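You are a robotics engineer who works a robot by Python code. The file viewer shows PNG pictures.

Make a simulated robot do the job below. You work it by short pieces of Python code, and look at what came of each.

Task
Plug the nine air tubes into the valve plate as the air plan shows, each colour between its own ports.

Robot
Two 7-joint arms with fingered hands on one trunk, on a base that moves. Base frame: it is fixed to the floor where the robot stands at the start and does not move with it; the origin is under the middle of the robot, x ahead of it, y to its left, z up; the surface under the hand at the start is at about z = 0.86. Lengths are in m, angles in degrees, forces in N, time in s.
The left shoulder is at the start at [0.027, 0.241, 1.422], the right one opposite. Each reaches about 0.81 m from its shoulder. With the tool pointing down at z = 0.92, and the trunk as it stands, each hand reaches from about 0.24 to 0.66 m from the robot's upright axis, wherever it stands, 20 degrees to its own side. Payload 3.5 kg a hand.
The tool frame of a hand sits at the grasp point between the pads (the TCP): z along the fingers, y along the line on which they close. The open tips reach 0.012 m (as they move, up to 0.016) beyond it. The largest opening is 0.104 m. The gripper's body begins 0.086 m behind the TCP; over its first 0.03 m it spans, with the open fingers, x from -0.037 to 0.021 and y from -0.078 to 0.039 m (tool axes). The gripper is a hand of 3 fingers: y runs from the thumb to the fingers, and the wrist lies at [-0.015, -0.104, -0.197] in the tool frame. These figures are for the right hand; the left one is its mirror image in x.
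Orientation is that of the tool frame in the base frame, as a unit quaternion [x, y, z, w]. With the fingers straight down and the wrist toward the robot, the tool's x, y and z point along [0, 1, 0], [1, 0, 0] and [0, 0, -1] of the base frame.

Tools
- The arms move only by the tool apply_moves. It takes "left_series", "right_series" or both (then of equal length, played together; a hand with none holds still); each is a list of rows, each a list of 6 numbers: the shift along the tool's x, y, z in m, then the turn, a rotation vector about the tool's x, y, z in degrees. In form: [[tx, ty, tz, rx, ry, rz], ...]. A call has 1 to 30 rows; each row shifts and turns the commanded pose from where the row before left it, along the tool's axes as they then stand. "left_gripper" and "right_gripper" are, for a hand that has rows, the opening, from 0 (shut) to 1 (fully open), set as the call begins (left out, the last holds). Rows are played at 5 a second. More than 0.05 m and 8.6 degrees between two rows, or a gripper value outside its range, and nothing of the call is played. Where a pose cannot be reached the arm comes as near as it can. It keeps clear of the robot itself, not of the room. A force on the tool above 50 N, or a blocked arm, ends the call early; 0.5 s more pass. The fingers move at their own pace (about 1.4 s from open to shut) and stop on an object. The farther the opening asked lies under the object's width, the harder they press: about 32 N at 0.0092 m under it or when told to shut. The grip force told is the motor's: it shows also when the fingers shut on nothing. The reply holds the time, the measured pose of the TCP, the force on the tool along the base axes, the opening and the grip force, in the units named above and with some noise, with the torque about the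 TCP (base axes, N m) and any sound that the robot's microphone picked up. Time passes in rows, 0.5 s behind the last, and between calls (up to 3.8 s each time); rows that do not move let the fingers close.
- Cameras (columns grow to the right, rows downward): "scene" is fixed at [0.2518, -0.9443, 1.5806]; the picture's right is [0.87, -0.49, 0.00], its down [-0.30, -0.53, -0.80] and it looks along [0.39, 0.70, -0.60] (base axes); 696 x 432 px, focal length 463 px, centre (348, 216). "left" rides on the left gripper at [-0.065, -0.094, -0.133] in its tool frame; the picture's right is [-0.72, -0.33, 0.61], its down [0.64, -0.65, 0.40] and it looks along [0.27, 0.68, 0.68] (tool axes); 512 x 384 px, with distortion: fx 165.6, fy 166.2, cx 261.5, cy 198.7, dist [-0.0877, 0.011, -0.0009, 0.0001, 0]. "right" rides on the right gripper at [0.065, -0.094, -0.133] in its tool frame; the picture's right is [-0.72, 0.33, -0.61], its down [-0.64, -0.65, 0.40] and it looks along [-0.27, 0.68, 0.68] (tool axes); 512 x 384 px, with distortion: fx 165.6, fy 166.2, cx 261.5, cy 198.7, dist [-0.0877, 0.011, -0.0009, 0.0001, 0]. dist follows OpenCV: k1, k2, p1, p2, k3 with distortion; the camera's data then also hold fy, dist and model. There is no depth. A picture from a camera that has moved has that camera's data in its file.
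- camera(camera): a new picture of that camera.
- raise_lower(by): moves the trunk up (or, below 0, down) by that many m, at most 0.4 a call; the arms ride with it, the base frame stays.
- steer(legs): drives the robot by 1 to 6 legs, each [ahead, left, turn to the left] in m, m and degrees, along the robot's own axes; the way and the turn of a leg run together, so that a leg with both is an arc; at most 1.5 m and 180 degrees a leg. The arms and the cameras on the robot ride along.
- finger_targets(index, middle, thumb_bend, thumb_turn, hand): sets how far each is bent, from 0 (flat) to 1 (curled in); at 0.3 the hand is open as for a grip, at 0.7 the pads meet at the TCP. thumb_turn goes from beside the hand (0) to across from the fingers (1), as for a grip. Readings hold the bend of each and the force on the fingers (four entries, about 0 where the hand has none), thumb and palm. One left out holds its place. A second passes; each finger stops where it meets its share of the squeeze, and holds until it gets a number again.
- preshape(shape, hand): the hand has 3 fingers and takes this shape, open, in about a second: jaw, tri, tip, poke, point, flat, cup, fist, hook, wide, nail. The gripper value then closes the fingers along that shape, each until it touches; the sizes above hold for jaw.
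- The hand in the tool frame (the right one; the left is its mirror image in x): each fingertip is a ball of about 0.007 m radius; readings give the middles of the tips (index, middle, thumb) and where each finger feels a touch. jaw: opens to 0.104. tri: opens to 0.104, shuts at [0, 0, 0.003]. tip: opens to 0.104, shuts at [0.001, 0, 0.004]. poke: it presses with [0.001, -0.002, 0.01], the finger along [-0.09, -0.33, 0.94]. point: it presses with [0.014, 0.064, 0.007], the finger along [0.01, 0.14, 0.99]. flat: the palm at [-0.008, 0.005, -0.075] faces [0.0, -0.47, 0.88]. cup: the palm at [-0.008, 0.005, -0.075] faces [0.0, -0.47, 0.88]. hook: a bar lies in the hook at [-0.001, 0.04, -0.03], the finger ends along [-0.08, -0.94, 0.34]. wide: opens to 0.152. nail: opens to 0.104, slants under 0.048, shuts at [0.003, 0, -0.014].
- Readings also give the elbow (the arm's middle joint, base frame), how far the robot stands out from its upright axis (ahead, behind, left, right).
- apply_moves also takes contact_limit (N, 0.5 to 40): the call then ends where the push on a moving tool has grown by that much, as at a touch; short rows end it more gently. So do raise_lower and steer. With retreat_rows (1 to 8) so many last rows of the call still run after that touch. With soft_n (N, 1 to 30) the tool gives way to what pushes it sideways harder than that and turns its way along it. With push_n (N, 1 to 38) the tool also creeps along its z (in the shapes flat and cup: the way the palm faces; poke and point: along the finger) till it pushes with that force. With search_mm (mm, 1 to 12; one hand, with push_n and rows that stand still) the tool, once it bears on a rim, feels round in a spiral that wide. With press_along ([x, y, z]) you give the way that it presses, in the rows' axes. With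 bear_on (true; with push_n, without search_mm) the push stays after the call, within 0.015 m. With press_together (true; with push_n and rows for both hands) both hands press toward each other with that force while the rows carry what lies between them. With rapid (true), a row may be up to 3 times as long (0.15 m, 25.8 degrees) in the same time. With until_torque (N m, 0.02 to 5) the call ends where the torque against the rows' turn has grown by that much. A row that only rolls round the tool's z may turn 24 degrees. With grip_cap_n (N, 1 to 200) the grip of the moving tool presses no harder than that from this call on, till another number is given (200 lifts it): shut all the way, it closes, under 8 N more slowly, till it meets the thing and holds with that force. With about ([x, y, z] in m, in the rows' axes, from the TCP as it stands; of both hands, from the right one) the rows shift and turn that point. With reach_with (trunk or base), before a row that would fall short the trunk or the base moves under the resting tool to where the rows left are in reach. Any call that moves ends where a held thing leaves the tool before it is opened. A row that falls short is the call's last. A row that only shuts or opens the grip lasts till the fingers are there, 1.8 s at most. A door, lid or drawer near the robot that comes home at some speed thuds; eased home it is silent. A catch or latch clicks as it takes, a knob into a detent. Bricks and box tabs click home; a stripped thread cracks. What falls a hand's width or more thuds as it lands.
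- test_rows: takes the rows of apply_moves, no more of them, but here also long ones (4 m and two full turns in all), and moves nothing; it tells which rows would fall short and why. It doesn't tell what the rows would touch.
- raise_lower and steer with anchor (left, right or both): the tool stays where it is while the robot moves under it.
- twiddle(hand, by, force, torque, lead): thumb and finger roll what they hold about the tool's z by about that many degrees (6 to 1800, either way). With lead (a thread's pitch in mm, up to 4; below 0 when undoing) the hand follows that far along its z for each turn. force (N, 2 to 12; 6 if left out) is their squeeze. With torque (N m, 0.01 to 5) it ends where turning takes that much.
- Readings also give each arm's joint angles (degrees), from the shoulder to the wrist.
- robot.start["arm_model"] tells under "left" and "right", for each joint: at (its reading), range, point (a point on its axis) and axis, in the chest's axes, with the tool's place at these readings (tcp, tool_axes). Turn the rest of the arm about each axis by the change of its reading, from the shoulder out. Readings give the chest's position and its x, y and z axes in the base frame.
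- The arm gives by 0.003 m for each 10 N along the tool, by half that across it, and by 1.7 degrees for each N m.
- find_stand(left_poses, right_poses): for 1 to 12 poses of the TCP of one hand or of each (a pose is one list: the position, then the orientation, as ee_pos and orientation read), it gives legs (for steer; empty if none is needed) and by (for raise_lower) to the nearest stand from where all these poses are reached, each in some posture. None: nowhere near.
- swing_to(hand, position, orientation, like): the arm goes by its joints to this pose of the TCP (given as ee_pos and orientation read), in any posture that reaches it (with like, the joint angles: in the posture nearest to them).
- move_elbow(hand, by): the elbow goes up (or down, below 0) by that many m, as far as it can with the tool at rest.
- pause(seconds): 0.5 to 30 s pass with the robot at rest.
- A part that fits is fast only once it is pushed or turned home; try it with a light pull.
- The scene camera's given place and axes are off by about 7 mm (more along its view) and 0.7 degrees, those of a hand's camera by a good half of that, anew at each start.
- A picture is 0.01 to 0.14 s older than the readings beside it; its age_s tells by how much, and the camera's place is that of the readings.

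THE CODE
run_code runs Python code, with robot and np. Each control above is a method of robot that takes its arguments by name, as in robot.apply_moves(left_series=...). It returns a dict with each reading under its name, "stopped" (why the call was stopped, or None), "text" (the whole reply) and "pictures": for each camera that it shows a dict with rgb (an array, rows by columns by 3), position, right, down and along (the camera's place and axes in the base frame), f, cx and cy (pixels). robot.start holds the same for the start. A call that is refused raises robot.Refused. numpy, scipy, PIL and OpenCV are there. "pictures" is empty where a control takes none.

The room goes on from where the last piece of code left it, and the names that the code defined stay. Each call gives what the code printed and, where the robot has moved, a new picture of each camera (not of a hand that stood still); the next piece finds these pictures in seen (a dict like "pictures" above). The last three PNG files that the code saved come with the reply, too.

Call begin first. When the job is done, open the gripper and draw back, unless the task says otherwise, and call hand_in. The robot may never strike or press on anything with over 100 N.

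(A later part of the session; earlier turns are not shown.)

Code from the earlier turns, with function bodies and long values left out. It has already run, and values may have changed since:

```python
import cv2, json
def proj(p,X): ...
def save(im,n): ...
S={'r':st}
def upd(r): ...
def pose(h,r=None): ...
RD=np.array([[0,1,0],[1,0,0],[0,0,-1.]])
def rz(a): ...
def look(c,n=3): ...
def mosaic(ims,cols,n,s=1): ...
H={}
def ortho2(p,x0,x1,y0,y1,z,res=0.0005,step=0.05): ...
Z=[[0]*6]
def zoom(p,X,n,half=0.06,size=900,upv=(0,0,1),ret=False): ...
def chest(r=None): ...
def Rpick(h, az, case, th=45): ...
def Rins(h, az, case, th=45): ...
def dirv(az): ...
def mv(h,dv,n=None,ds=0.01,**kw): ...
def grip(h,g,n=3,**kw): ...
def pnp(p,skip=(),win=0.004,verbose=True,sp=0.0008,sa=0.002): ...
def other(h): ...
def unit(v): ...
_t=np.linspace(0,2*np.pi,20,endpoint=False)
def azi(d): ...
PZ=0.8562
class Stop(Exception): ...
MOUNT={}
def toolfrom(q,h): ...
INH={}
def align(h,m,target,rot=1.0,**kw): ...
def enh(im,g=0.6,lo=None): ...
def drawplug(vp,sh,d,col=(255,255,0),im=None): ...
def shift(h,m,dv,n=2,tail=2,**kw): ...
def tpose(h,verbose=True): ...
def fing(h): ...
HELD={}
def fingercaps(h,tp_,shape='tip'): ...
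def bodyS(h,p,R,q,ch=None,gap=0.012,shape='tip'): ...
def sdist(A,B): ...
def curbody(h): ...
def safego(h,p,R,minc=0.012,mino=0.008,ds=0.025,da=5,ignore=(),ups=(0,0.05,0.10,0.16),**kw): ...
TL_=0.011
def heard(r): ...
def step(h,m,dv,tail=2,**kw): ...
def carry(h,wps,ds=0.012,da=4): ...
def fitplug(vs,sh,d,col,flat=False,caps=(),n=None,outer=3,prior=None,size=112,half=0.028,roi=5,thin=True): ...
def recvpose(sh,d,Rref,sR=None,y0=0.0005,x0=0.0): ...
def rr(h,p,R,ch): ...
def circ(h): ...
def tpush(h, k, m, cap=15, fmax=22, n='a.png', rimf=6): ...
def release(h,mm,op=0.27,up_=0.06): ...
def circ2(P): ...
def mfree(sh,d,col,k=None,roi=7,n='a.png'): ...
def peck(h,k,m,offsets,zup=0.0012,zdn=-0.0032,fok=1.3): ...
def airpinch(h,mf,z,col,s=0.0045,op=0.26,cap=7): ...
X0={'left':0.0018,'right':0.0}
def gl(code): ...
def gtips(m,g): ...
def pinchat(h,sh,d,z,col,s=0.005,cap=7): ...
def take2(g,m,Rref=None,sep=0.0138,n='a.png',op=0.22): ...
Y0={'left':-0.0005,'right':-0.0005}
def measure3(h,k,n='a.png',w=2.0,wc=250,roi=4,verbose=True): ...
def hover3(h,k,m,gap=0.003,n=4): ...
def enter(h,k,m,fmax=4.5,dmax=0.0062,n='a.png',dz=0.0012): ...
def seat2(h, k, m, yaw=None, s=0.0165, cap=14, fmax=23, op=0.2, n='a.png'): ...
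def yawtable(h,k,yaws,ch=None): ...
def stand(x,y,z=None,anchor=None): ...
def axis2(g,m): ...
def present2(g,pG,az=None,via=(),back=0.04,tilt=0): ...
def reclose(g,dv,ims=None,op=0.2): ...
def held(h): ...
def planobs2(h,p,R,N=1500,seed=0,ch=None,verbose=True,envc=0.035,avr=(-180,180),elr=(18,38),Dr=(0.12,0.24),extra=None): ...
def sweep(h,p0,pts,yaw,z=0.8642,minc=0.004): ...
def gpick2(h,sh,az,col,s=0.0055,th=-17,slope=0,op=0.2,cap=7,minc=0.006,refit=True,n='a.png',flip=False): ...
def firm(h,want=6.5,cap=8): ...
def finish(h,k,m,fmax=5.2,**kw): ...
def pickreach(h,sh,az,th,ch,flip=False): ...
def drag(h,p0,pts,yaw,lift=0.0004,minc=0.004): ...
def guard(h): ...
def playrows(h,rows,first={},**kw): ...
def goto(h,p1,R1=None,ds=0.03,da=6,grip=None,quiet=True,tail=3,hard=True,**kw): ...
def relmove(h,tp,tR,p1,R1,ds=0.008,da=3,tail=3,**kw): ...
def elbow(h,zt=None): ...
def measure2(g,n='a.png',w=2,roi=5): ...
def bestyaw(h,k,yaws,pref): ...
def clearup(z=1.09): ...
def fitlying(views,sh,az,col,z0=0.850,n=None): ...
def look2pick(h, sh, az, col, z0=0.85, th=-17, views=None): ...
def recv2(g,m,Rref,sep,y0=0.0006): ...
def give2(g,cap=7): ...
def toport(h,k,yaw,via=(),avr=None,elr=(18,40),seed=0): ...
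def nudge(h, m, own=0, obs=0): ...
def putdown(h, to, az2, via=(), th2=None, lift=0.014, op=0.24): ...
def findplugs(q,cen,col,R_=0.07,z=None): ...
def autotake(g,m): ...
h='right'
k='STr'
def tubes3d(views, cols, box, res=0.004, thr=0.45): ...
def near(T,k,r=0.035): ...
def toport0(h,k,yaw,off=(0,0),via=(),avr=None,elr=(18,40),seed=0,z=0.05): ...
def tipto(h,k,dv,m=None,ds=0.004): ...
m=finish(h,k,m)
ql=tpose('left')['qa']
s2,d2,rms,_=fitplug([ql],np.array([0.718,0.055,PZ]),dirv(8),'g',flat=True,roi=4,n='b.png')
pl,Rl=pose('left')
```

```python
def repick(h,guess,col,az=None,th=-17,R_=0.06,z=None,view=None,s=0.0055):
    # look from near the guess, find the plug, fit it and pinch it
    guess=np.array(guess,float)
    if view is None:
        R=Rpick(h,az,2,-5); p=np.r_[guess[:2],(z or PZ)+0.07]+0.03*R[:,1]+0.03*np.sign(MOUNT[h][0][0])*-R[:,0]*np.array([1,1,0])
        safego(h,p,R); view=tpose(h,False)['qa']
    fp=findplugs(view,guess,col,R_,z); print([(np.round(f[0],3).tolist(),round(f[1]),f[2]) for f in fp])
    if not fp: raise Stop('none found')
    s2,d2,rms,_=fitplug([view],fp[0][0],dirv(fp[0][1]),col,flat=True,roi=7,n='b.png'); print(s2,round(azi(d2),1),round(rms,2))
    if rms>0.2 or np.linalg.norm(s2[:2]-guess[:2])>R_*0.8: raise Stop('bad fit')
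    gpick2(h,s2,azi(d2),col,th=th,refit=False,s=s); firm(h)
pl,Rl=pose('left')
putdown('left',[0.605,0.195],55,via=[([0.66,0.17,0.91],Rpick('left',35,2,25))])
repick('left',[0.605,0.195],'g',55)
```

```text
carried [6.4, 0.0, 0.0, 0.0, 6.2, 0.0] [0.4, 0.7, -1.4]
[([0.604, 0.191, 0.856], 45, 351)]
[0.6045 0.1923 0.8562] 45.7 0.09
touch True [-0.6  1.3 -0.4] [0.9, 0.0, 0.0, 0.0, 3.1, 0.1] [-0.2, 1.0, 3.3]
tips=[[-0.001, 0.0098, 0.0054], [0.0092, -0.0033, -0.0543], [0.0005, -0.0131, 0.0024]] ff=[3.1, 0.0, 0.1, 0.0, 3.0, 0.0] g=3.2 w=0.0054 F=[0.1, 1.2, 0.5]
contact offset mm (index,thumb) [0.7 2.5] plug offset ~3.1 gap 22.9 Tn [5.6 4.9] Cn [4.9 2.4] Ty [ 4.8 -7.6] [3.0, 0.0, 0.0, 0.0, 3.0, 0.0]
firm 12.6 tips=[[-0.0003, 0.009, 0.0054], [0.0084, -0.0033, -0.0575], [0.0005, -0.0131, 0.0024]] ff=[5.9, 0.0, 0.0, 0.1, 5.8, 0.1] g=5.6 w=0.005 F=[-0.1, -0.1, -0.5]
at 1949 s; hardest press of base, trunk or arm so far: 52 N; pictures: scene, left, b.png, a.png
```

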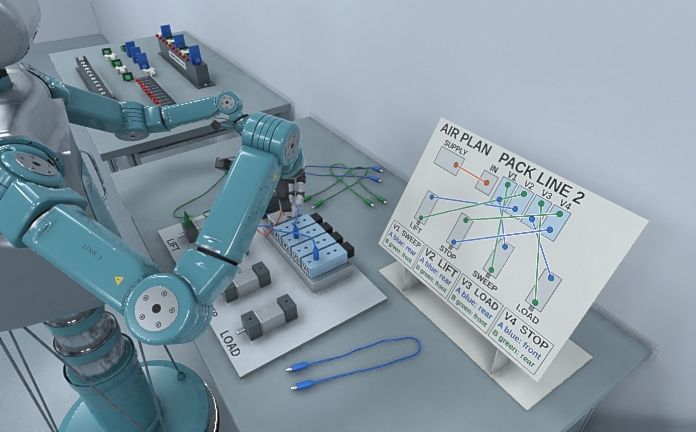

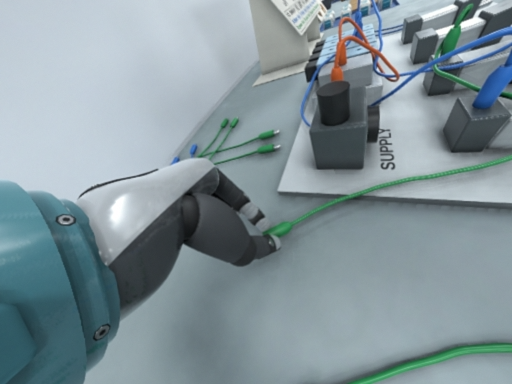

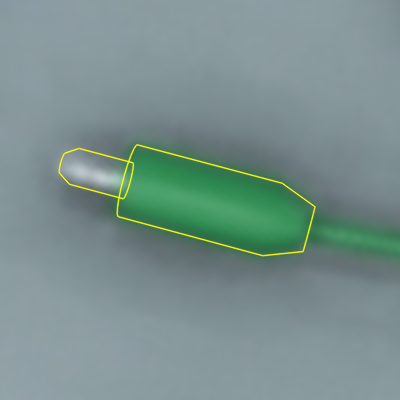

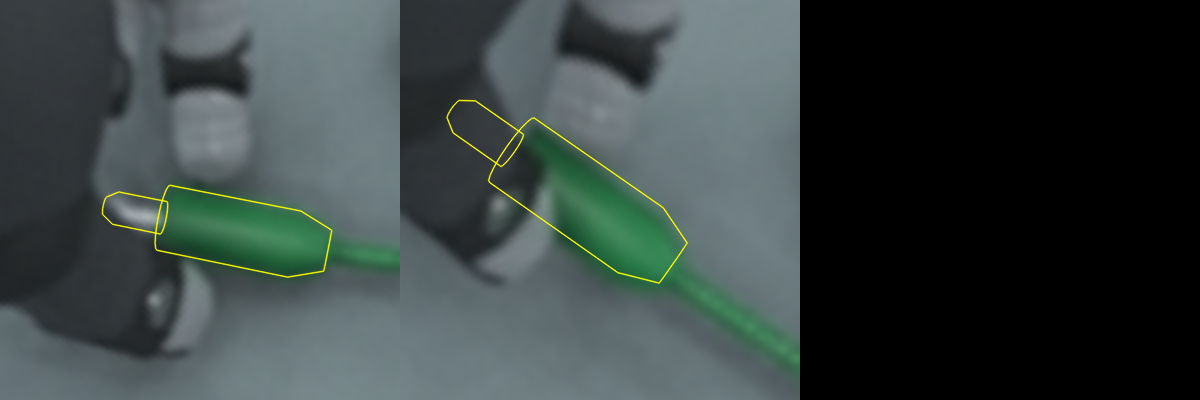

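```python
pl,Rl=pose('left')
carry('left',[([0.55,0.17,0.97],Rpick('left',55,2,0))])
stand(0.01,0.0,1.26,anchor='both')
m=present2('left',[0.49,-0.06,1.06],via=[([0.51,0.06,1.05],Rins('left',-103,2,45))])
autotake('left',m)
```

```text
carried [5.9, 0.0, 0.0, 0.1, 5.7, 0.1] [-0.1, 0.1, -0.4]
trunk None
steer None [0.0114, 0.0009, 0.1]
[0.0413, 0.0023, 1.2585] [0.551, 0.1701, 0.971] [0.5119, -0.2692, 1.0808]
elbow up left 0.991 -> 1.0547 None
carried [5.8, 0.1, 0.1, 0.0, 5.6, 0.0] [-0.3, 0.8, 0.6]
pnp 4 10 rms 0.14 giver frame [ 6.6 -1.8  3.7] [ 0.901  0.013 -0.434] off 2.2 | in receiver [ 0.  -1.5 40.2] [-0.014  0.157  0.987]
tips=[[-0.0016, 0.0101, 0.0057], [0.0091, -0.0027, -0.0583], [-0.0014, -0.0129, 0.0026]] ff=[5.9, 0.0, 0.1, 0.0, 5.5, 0.0] g=6.2 w=0.0063 F=[-1.0, 0.4, 0.3]
pnp 4 7 rms 0.12 giver frame [ 6.4 -2.   3.6] [ 0.891  0.036 -0.452] off 2.1 | in receiver [ 2.4  0.7 34.1] [-0.004  0.023  1.   ]
at [ 0.  -0.1 -0.4] ff [0.0, 0.0, 0.1, 0.0, 0.1, 0.0] [5.6, 0.0, 0.0, 0.0, 5.4, 0.1]
recv tips=[[0.0089, 0.0082, 0.0047], [-0.0076, 0.008, 0.0039], [-0.0001, -0.0123, 0.0025]] ff=[2.8, 2.1, 0.0, 0.1, 4.6, 0.1] g=3.9 w=0.0035 F=[0.3, 0.2, -0.8] [ 0.8 -0.4 11.9]
giver tips=[[-0.0022, 0.0088, 0.0047], [0.0091, -0.0027, -0.0583], [-0.0016, -0.0126, 0.0038]] ff=[5.5, 0.0, 0.1, 0.0, 5.4, 0.1] g=5.5 w=0.0064 F=[0.1, 0.6, 0.2]
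grip ok [ 0.8 -0.4 11.9] 0.3
at 1976 s; hardest press of base, trunk or arm so far: 52 N; pictures: scene, right, left, a.png
```

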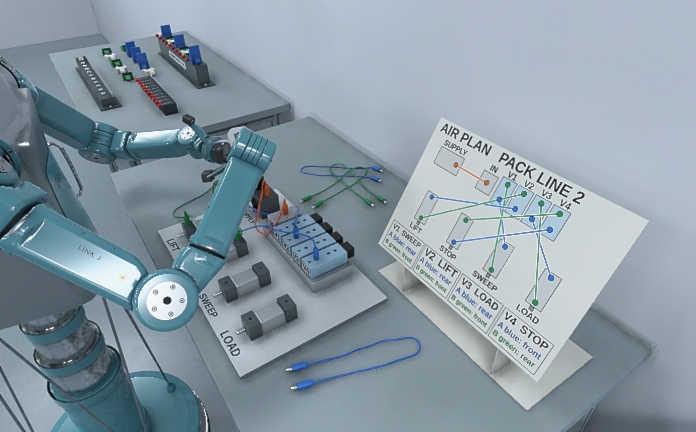

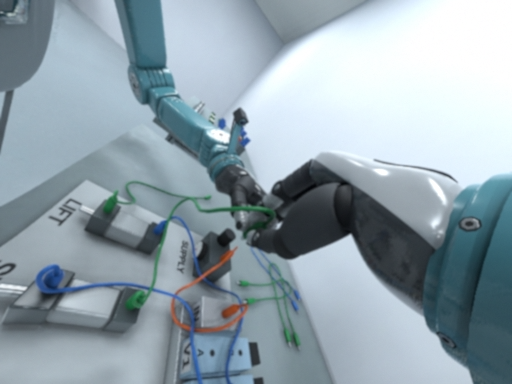

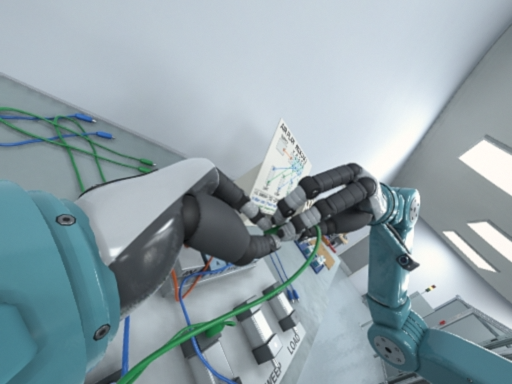

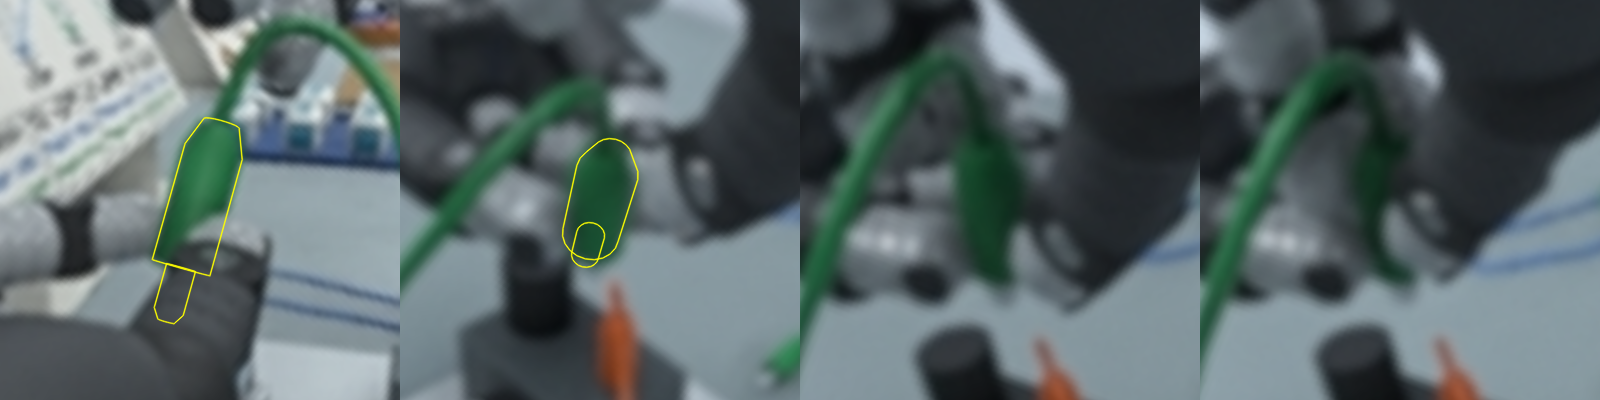

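```python
give2('left')
h='right';k='V4B'
stand(0.04,-0.11,1.25,anchor='both')
print(yawtable(h,k,range(0,111,15))); yaw=bestyaw(h,k,range(0,111,15),60); print(yaw)
m=toport(h,k,yaw,via=[([0.53,-0.24,1.05],rz(yaw)@RD)]); print(fing(h))
```

```text
recv tips=[[0.009, 0.0088, 0.0042], [-0.0076, 0.008, 0.0039], [-0.0001, -0.0123, 0.0025]] ff=[5.4, 3.4, 0.0, 0.1, 7.2, 0.1] g=6.8 w=0.0029 F=[-0.2, -0.1, 1.2] [ 1.1 -0.3 12. ]
steer None [0.0352, -0.1038, 0.1]
[0.0687, -0.1063, 1.259] [0.51, 0.031, 1.1006] [0.4858, -0.071, 1.0785]
[(0, 36, 2.3, 'V4A'), (15, 45, 3.4, 'V4A'), (30, 52, 8.4, 'valves'), (45, 59, 8.4, 'valves'), (60, 60, 8.4, 'valves'), (75, 42, 8.4, 'valves'), (90, 50, 8.4, 'valves'), (105, 31, 8.4, 'valves')]
60
obs score 0.340 av -60 (own 25) el 32 D 0.178 nf 12 margin 24 [ 0.6807 -0.139   0.9504] [ 0.43  0.28 -0.86] 137
carried [4.1, 3.5, 0.0, 0.1, 6.5, 0.0] [-0.6, -0.8, 0.2]
pnp 13 7 d [ 0.174 -0.105 -0.979] rms 0.248 inhand [ 0.  -1.6 23.6] [-0.2   -0.005  0.98 ] circ [ 0.3 -0.2 11.8] tip-hole [ 5.9 -3.5 15.6]
pnp 12 5 d [-0.021 -0.008 -1.   ] rms 0.187 inhand [-0.1 -0.4 22.7] [-0.171 -0.015  0.985] circ [ 0.3 -0.2 11.8] tip-hole [0.3 1.9 3.3]
pnp 12 6 d [-0.033 -0.068 -0.997] rms 0.179 inhand [-1.2 -1.  23.4] [-0.19  -0.073  0.979] circ [ 0.3 -0.2 11.8] tip-hole [ 0.6 -2.2  2.3]
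pnp 12 5 d [-0.014 -0.078 -0.997] rms 0.195 inhand [-2.  -1.9 23.5] [-0.21  -0.117  0.971] circ [ 0.3 -0.2 11.8] tip-hole [ 0.5 -2.2  1.9]
pnp 12 6 d [-0.054  0.013 -0.998] rms 0.174 inhand [-0.5 -1.5 23.7] [-0.149 -0.111  0.983] circ [ 0.3 -0.2 11.8] tip-hole [-0.8  1.7  2.4]
tips=[[0.009, 0.0077, 0.0054], [-0.0082, 0.008, 0.0042], [-0.0003, -0.0119, 0.0035]] ff=[4.5, 3.5, 0.0, 0.0, 5.3, 0.0] g=5.0 w=0.0026 F=[-0.2, -0.2, -1.0]
at 2003 s; hardest press of base, trunk or arm so far: 52 N; pictures: scene, right, left, a.png
```

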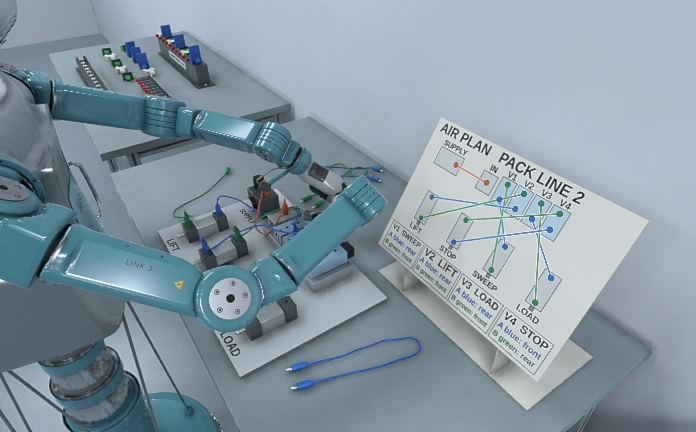

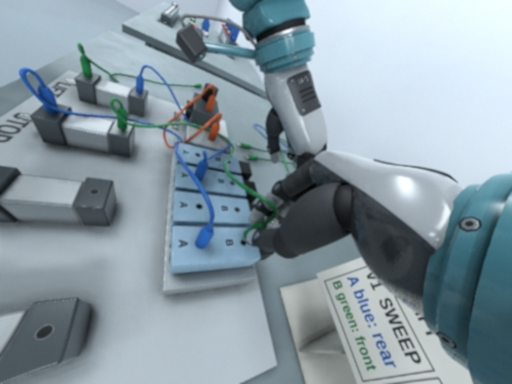

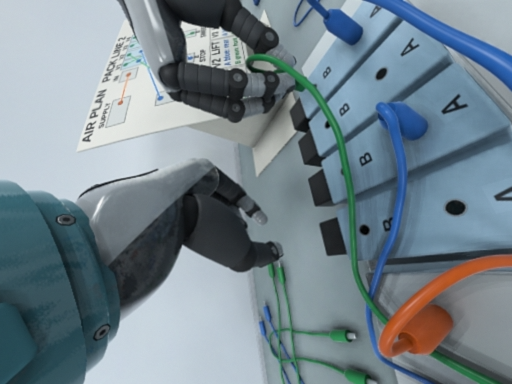

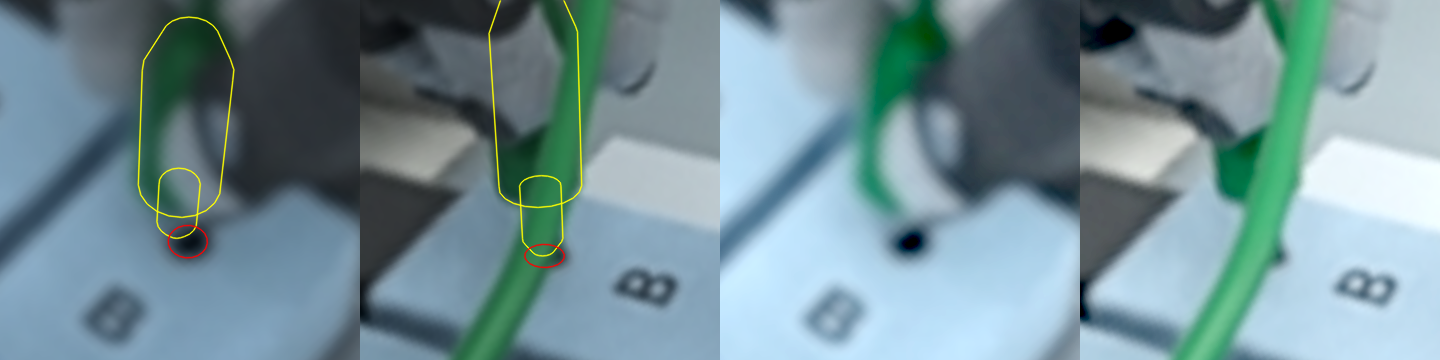

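```python
def reobs(h,k,avr,elr=(18,42),seed=1,lift=0.010):
    if lift: mv(h,[0,0,lift])
    p_,R_=pose(h); ob=planobs2(h,H[k]+[0,0,0.045],R_,avr=avr,elr=elr,N=1500,seed=seed,Dr=(0.12,0.28))
    if ob is None: raise Stop('no observer')
    safego(other(h),ob[0],ob[1]); return measure3(h,k,roi=6)
m=reobs(h,k,(-125,-82)); m=measure3(h,k)
```

```text
obs score 0.460 av -83 (own 43) el 19 D 0.218 nf 12 margin 22 [ 0.6946 -0.1437  0.928 ] [ 0.52 -0.01 -0.86] 300
pnp 14 6 d [-0.017 -0.074 -0.997] rms 0.164 inhand [-1.4 -2.8 21.9] [-0.222 -0.166  0.961] circ [ 0.3 -0.2 11.8] tip-hole [-1.5 -0.3 13.3]
pnp 14 6 d [-0.042  0.094 -0.995] rms 0.177 inhand [ 0.3 -0.7 22.7] [-0.119 -0.034  0.992] circ [ 0.3 -0.2 11.8] tip-hole [-2.3  4.4 13.1]
at 2006 s; hardest press of base, trunk or arm so far: 52 N; pictures: scene, right, left, a.png
```

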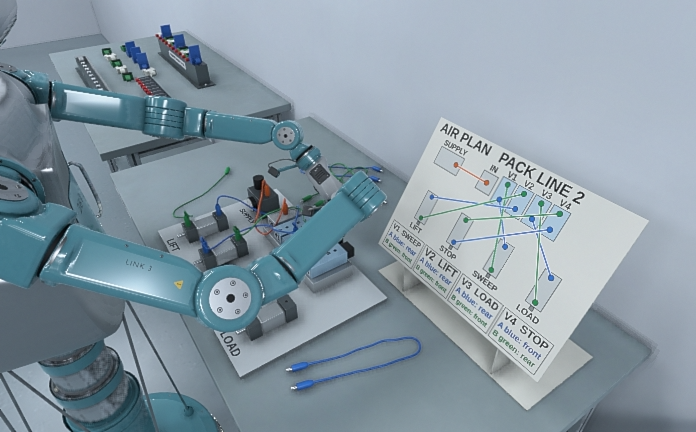

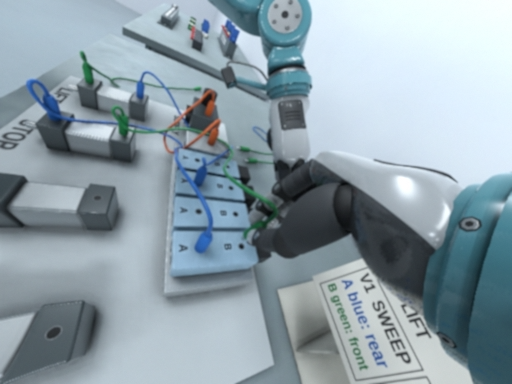

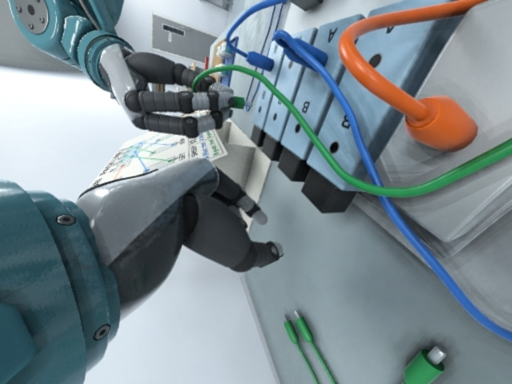

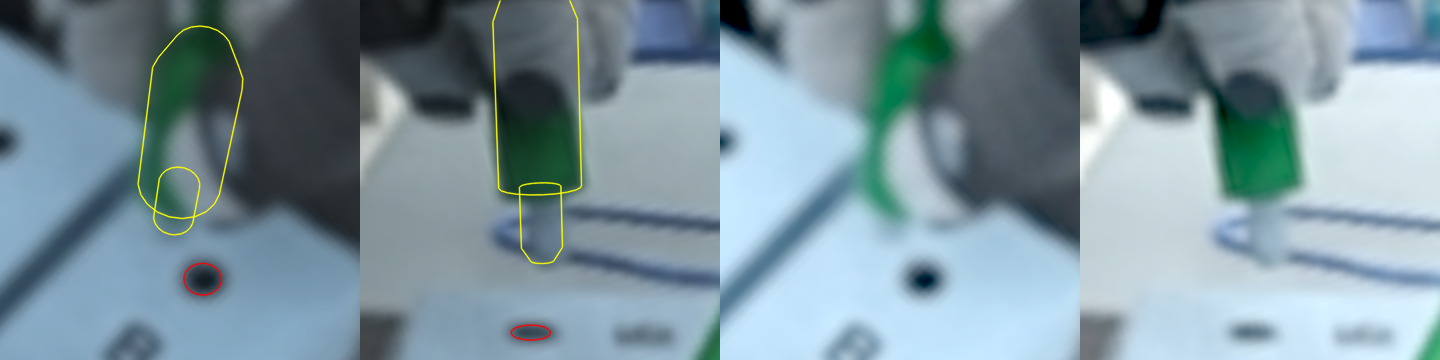

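```python
def measure3(h,k,n='a.png',w=1.0,wc=200,roi=4,verbose=True,extra=(),own=True):
    col=HELD[h]['col']
    qa,_=pnp(look(h),verbose=False); qb,_=pnp(look(other(h)),verbose=False)
    tp,tR=toolfrom(qa,h); s0,d0=INH[h]; ft=S['r'][h+'_fingertips']; fo=np.array([X0[h],0,0.001])
    caps=[(tp+tR@(A+fo),tp+tR@(B+fo),r+0.0005) for A,B,r in fingercaps(h,ft,'tri')]
    c=circ2(ft)*1e-3; cw=tp+tR@np.array([c[0]+X0[h],c[1]+Y0[h],0.004]); dn=tR@d0
    def pr(s,d):
        a=s+((cw-s)@d)*d
        return np.r_[np.repeat((d-dn)*w*0.5,25),np.repeat((a-cw)*wc,25)]
    ex=[]
    for q,tp0,tR0 in extra:      # earlier observer pictures, carried along with the hand
        q=dict(q); dR=tR@tR0.T; q['position']=tp+dR@(q['position']-tp0)
        for kk in('right','down','along'): q[kk]=dR@q[kk]
        ex.append(q)
    sh,d,rms,_=fitplug(([qa] if own else [])+[qb]+ex,tp+tR@s0,tR@d0,col,caps=caps,prior=pr,roi=roi)
    INH[h]=(tR.T@(sh-tp),tR.T@d); tip=sh+TL_*d
    if verbose: print('pnp',qa['npnp'],qb['npnp'],'d',np.round(d,3),'rms %.3f'%rms,'inhand',np.round(INH[h][0]*1e3,1),np.round(INH[h][1],3),'circ',np.round(c*1e3,1),'tip-hole',np.round((tip-H[k])*1e3,1))
    ims=[];ims2=[]
    for i,q in enumerate([qa,qb]+ex):
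        vp=zoom(q,sh-0.001*d,None,0.026,360); im=drawplug(vp,sh,d)
        cc=H[k]+0.003*np.stack([np.cos(_t),np.sin(_t),0*_t],1)
        if i<2: cv2.polylines(im,[(proj(vp,cc)*16).astype(np.int32)],True,(255,0,0),1,cv2.LINE_AA,4)
        ims.append(im); ims2.append(enh(vp['rgb']))
    if n: mosaic(ims+ims2,4 if not ex else len(ims),n)
    return dict(sh=sh,d=d,tip=tip,tp=tp,tR=tR,qa=qa,qb=qb,rms=rms,ims=ims+ims2)
EX=[(m['qb'],m['tp'],m['tR'])]
p_,R_=pose(h); ob=planobs2(h,H[k]+[0,0,0.045],rz(110)@RD,avr=(-40,-5),elr=(18,35),N=1500,seed=2,Dr=(0.12,0.28))
B=curbody(h); A=bodyS('left',ob[0],ob[1],None); print(sdist(A,B))
safego('left',ob[0],ob[1]); m=measure3(h,k,roi=6,extra=EX); m=measure3(h,k,extra=EX); m=measure3(h,k,extra=EX,own=False)
```

```text
obs score 0.400 av -19 (own 75) el 35 D 0.223 nf 16 margin 23 [ 0.5553 -0.1275  0.9707] [ 0.14  0.39 -0.91] 104
0.06831791679322789
pnp 13 12 d [-0.146  0.062 -0.987] rms 0.123 inhand [ 0.8 -0.8 22.7] [-0.044 -0.113  0.993] circ [ 0.1  0.4 11.3] tip-hole [-3.9  4.1 13.3]
pnp 13 12 d [-0.095  0.019 -0.995] rms 0.109 inhand [ 0.6 -0.8 22.4] [-0.11  -0.126  0.986] circ [ 0.1  0.4 11.3] tip-hole [-3.1  3.5 13.5]
pnp 13 12 d [-0.072  0.002 -0.997] rms 0.089 inhand [ 0.6 -0.7 22.2] [-0.138 -0.129  0.982] circ [ 0.1  0.4 11.3] tip-hole [-2.8  3.3 13.7]
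at 2010 s; hardest press of base, trunk or arm so far: 52 N; pictures: scene, left, a.png
```

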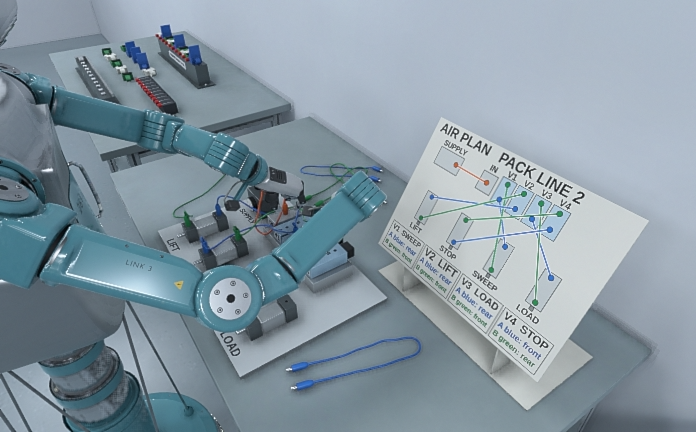

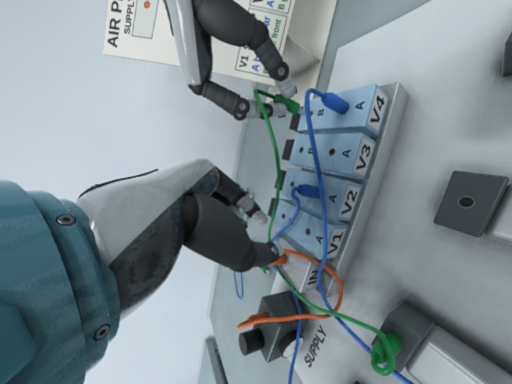

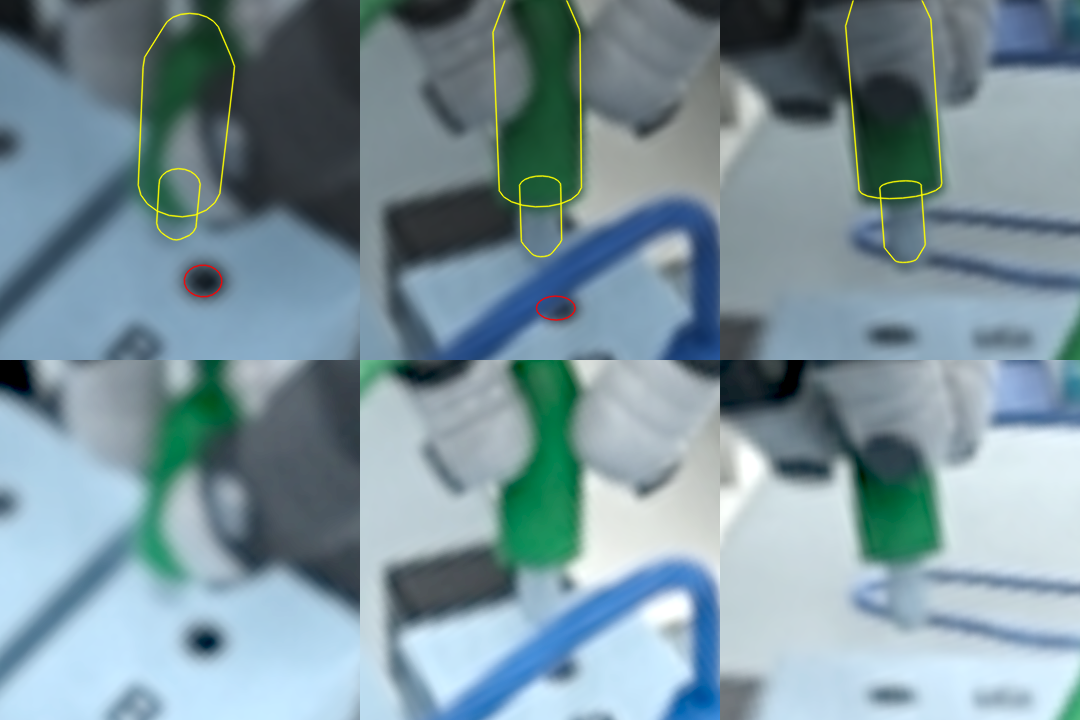

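```python
def mfix(h):
    mm=tpose(h,False); s0,d0=INH[h]; sh=mm['tp']+mm['tR']@s0; d=mm['tR']@d0; return dict(mm,sh=sh,d=d,tip=sh+TL_*d)
def hoverfix(h,k,gap=0.003):
    for i in range(4):
        m=mfix(h); e=m['tip']-H[k]; tilt=np.degrees(np.arccos(-m['d'][2]))
        if np.linalg.norm(e[:2])<0.0005 and e[2]<gap+0.0015 and tilt<1.5: break
        align(h,m,H[k]+[0,0,max(gap,e[2]-0.012) if i==0 else gap],rot=1.0 if tilt>1 else 0)
    return mfix(h)
hoverfix(h,k); m=measure3(h,k,extra=EX,own=False,n='c.png')
assert np.linalg.norm((m['tip']-H[k])[:2])<0.0015
m=enter(h,k,m,fmax=5.2,n=None,dmax=0.0056); m=measure3(h,k,extra=EX,own=False,n='b.png')
```

```text
pnp 12 12 d [ 0.028 -0.01  -1.   ] rms 0.128 inhand [ 0.5 -0.1 21.4] [-0.167 -0.121  0.978] circ [-0.2  0.6 10.9] tip-hole [0.3 0.2 3.2]
[-0.0, -0.0, 1.6] F[0.2, 0.2, 0.3] | [0.0, 0.0, 1.0] F[0.2, -0.0, 0.2] | [-0.1, -0.0, 0.8] F[0.3, 0.0, 2.0] | [0.2, -0.1, 0.7] F[0.1, -0.2, 4.2] | [0.3, -0.7, 0.4] F[0.5, 0.1, 5.5] []
tips=[[0.009, 0.008, 0.0037], [-0.0082, 0.008, 0.0042], [-0.0006, -0.0102, 0.003]] ff=[6.4, 6.0, 0.0, 0.1, 7.9, 0.0] g=6.2 w=0.0038 F=[0.3, -0.1, 6.0] [ 0.4  0.9 11.1]
pnp 11 12 d [ 0.258  0.013 -0.966] rms 0.165 inhand [-5.   2.7 21.2] [-0.35   0.014  0.937] circ [ 0.4  0.9 11.1] tip-hole [ 8.9 -0.8  0.7]
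pnp 11 12 d [ 0.09   0.03  -0.995] rms 0.177 inhand [ 1.   1.2 21.4] [-0.2   -0.058  0.978] circ [ 0.4  0.9 11.1] tip-hole [1.1 1.1 0.8]
at 2019 s; hardest press of base, trunk or arm so far: 52 N; pictures: scene, right, c.png, b.png
```

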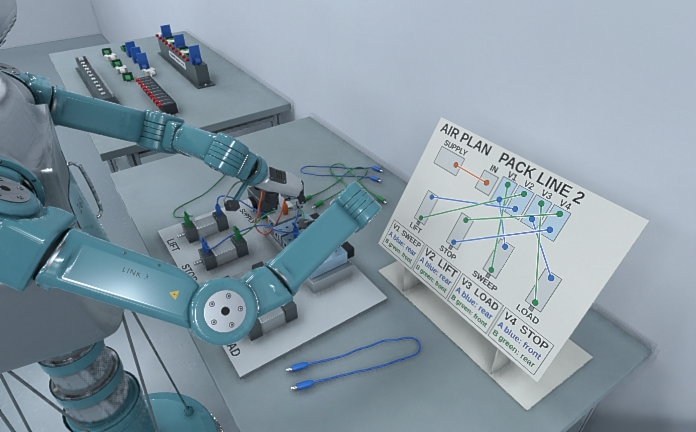

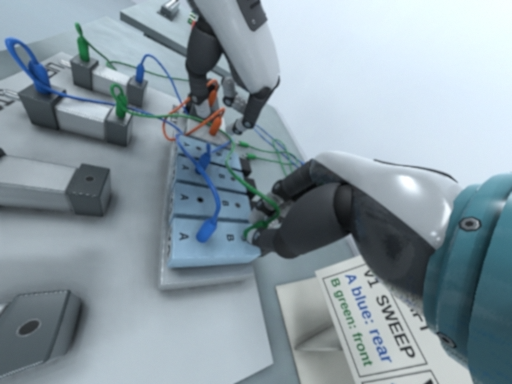

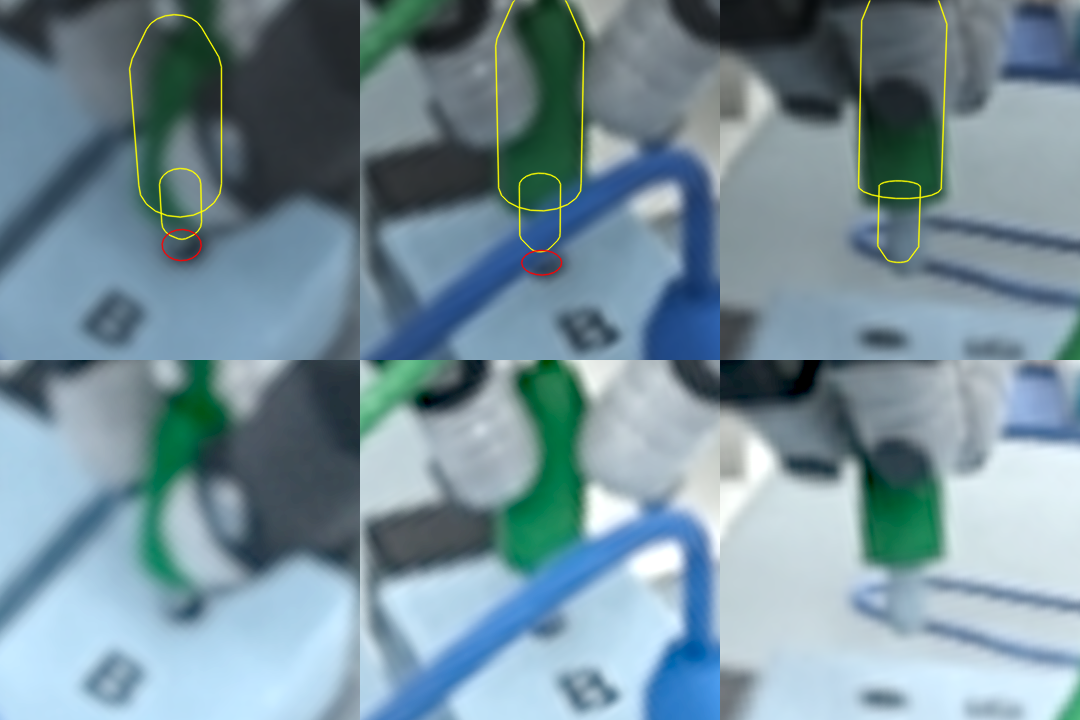

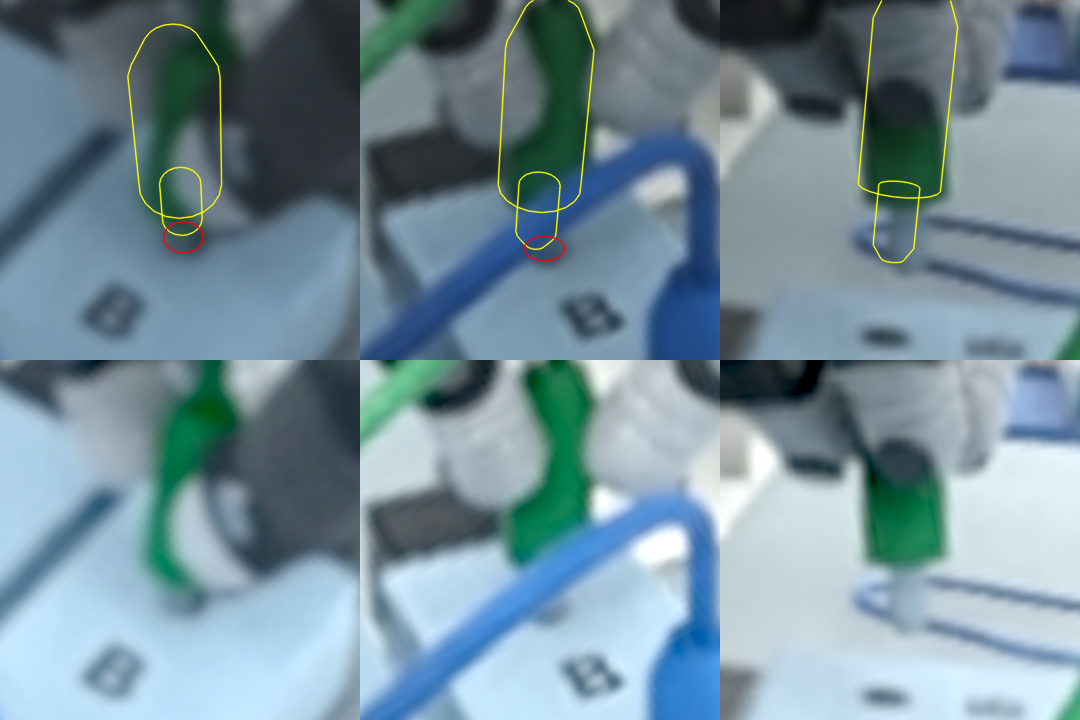

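```python
step(h,m,[0,0,0.004]); mv(h,[0,0,0.012]); grip(h,0.0,2,grip_cap_n=7); print(fing(h))
INH[h]=(np.array([0.0006,-0.0007,0.0222]),unit([-0.138,-0.129,0.982]))
mm=tpose(h,False); q1=pnp(look('left'),verbose=False)[0]; EX=[(q1,mm['tp'],mm['tR'])]
ob=planobs2(h,H[k]+[0,0,0.045],pose(h)[1],avr=(-125,-82),elr=(18,42),N=1500,seed=1,Dr=(0.12,0.28))
safego('left',ob[0],ob[1])
m=measure3(h,k,extra=EX,own=False,roi=6); m=measure3(h,k,extra=EX,own=False,n='b.png')
I0=INH[h]; hoverfix(h,k); m=measure3(h,k,extra=EX,own=False,n='c.png')
```

```text
tips=[[0.009, 0.008, 0.0037], [-0.0082, 0.008, 0.0042], [-0.0006, -0.0102, 0.003]] ff=[6.0, 6.1, 0.0, 0.0, 7.4, 0.0] g=7.2 w=0.0038 F=[1.0, 0.9, 0.0]
obs score 0.440 av -84 (own 40) el 24 D 0.218 nf 14 margin 20 [ 0.6886 -0.1726  0.9535] [ 0.56 -0.12 -0.82] 360
pnp 12 6 d [ 0.032 -0.017 -0.999] rms 0.089 inhand [ 1.1 -0.4 21.4] [-0.175 -0.125  0.977] circ [ 0.4  0.9 11.1] tip-hole [-0.2 -0.6 12.7]
pnp 12 6 d [ 0.034 -0.019 -0.999] rms 0.090 inhand [ 1.  -0.4 21.4] [-0.177 -0.125  0.976] circ [ 0.4  0.9 11.1] tip-hole [-0.2 -0.6 12.7]
pnp 12 6 d [ 0.003 -0.004 -1.   ] rms 0.098 inhand [ 0.9 -0.5 21.5] [-0.178 -0.125  0.976] circ [ 0.4  0.9 11.1] tip-hole [ 0.5 -0.3  2. ]
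at 2027 s; hardest press of base, trunk or arm so far: 52 N; pictures: scene, left, a.png, b.png, c.png
```

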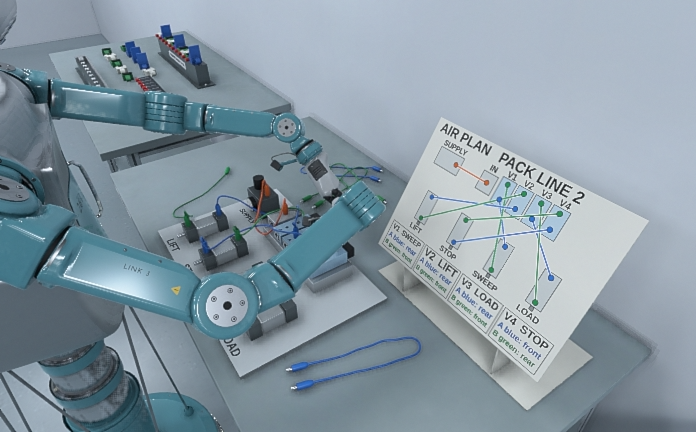

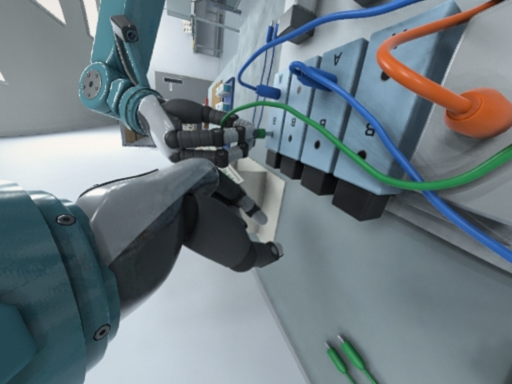

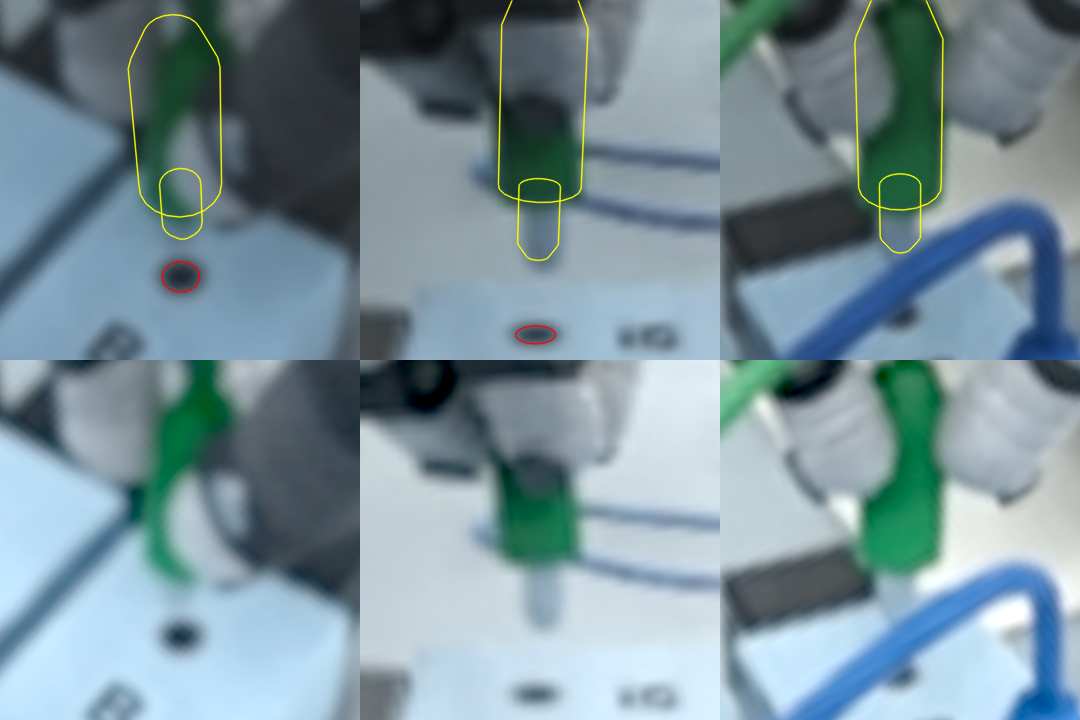

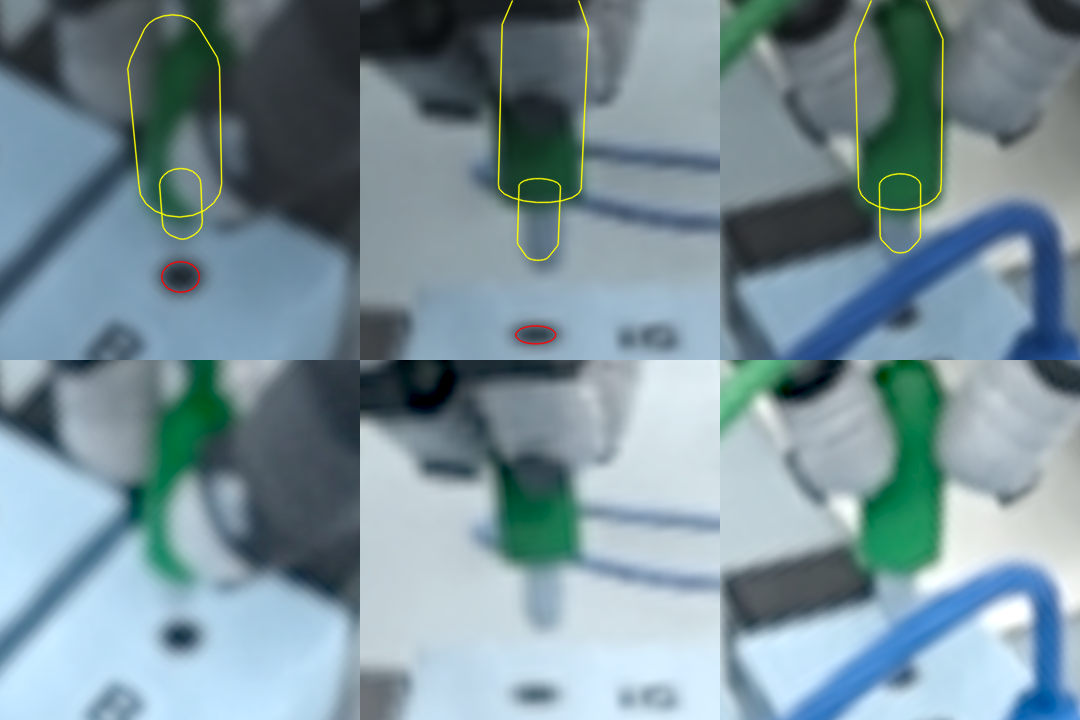

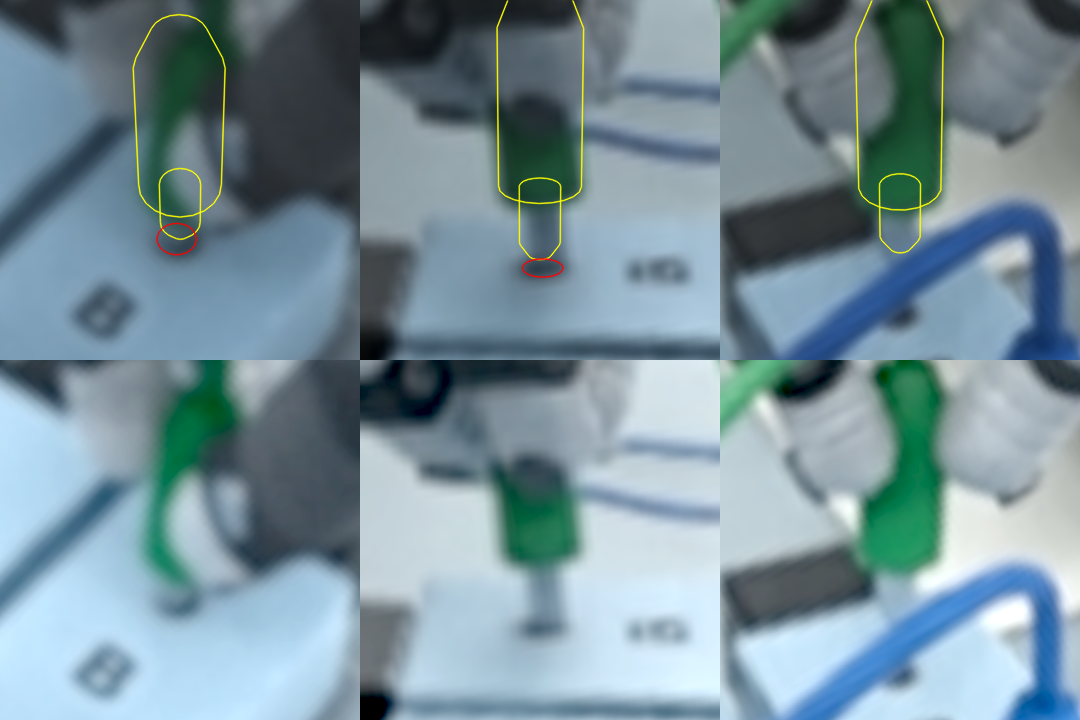

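```python
m_=dict(m); m_['qa']=EX[0][0]; m_=nudge(h,m_,-0.4,0.7); m_['qa']=m['qa']; I0=INH[h]
def enter(h,k,m,fmax=5.2,dmax=0.0056,n='a.png',dz=0.0012):
    s0,d0=INH[h]; tt=s0+TL_*d0; e=m['tip']-H[k]; mm=m; out=[]; F0=np.array(upd(robot.apply_moves(**{h+'_series':Z*4}))[h+'_mean force'])
    c0=circ2(S['r'][h+'_fingertips']); F=np.zeros(3); rim=False
    for i in range(16):
        el=np.linalg.norm(e[:2]); lat=-0.7*e[:2]*(el>0.00025)*(1 if e[2]>-0.002 else 0.4)*(mm['qa']['npnp']>=4)
        down=0.0002 if (el>0.0006 and 0.0003<e[2]<0.003 and i<4) else max(dz,min(0.002,e[2]-0.0015))
        r=step(h,mm,np.r_[np.clip(lat,-0.001,0.001),-down],tail=3); mm=tpose(h,False); F=np.array(r[h+'_mean force'])-F0
        e=mm['tp']+mm['tR']@tt-H[k]; c=circ2(r[h+'_fingertips'])
        out.append('%s F%.1f'%(np.round(e*1e3,1).tolist(),F[2]))
        if F[2]>2.6 and e[2]>-0.0014: rim=True; break
        if F[2]>fmax or e[2]<-dmax or heard(r) or not held(h) or np.linalg.norm(c[:2]-c0[:2])>2.5: break
    print(' | '.join(out),heard(r),'RIM' if rim else ''); print(fing(h),c)
    m2=mfix(h); m2['F']=F; m2['rim']=rim; m2['qb']=pnp(look(other(h),2),verbose=False)[0]
    if n: mosaic([enh(zoom(q,H[k]+[0,0,0.008],None,0.026,360)['rgb']) for q in(m2['qa'],m2['qb'])],2,n)
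    return m2
def finish(h,k,m,fmax=5.2,**kw):
    m=enter(h,k,m,fmax=fmax,n='b.png'); e=m['tip']-H[k]; S['m']=m
    if m['rim']: step(h,m,[0,0,0.005]); raise Stop('rim')
    if e[2]>-0.0046 or not held(h): raise Stop('not in')
    m['sh']=m['sh']+[0,0,0.0004]
    ok,mm=seat2(h,k,m,**kw); S['mm']=mm
    if not ok: raise Stop('no snap')
    shift(h,mm,[0,0,0.07],n=7,tail=1)
    return m
m=finish(h,k,m_,yaw=60)
```

```text
tip-hole [-0.3  0.4  2. ]
[-0.4, 0.2, 0.9] F-0.3 | [0.0, -0.0, 0.8] F0.1 | [0.2, -0.3, -0.2] F0.7 | [-0.2, -0.2, -1.4] F2.7 [] RIM
tips=[[0.0085, 0.0063, 0.004], [-0.0082, 0.008, 0.0042], [-0.0006, -0.0102, 0.003]] ff=[6.4, 5.9, 0.0, 0.0, 7.1, 0.0] g=6.9 w=0.0041 F=[0.3, -0.7, 1.8] [-0.5  0.5 10.7]
Traceback (most recent call last):
  File "code206", line 26, in <module>
    m=finish(h,k,m_,yaw=60)
  File "code206", line 19, in finish
    if m['rim']: step(h,m,[0,0,0.005]); raise Stop('rim')
                                        ^^^^^^^^^^^^^^^^^
Stop: rim
at 2032 s; hardest press of base, trunk or arm so far: 52 N; pictures: scene, b.png
```

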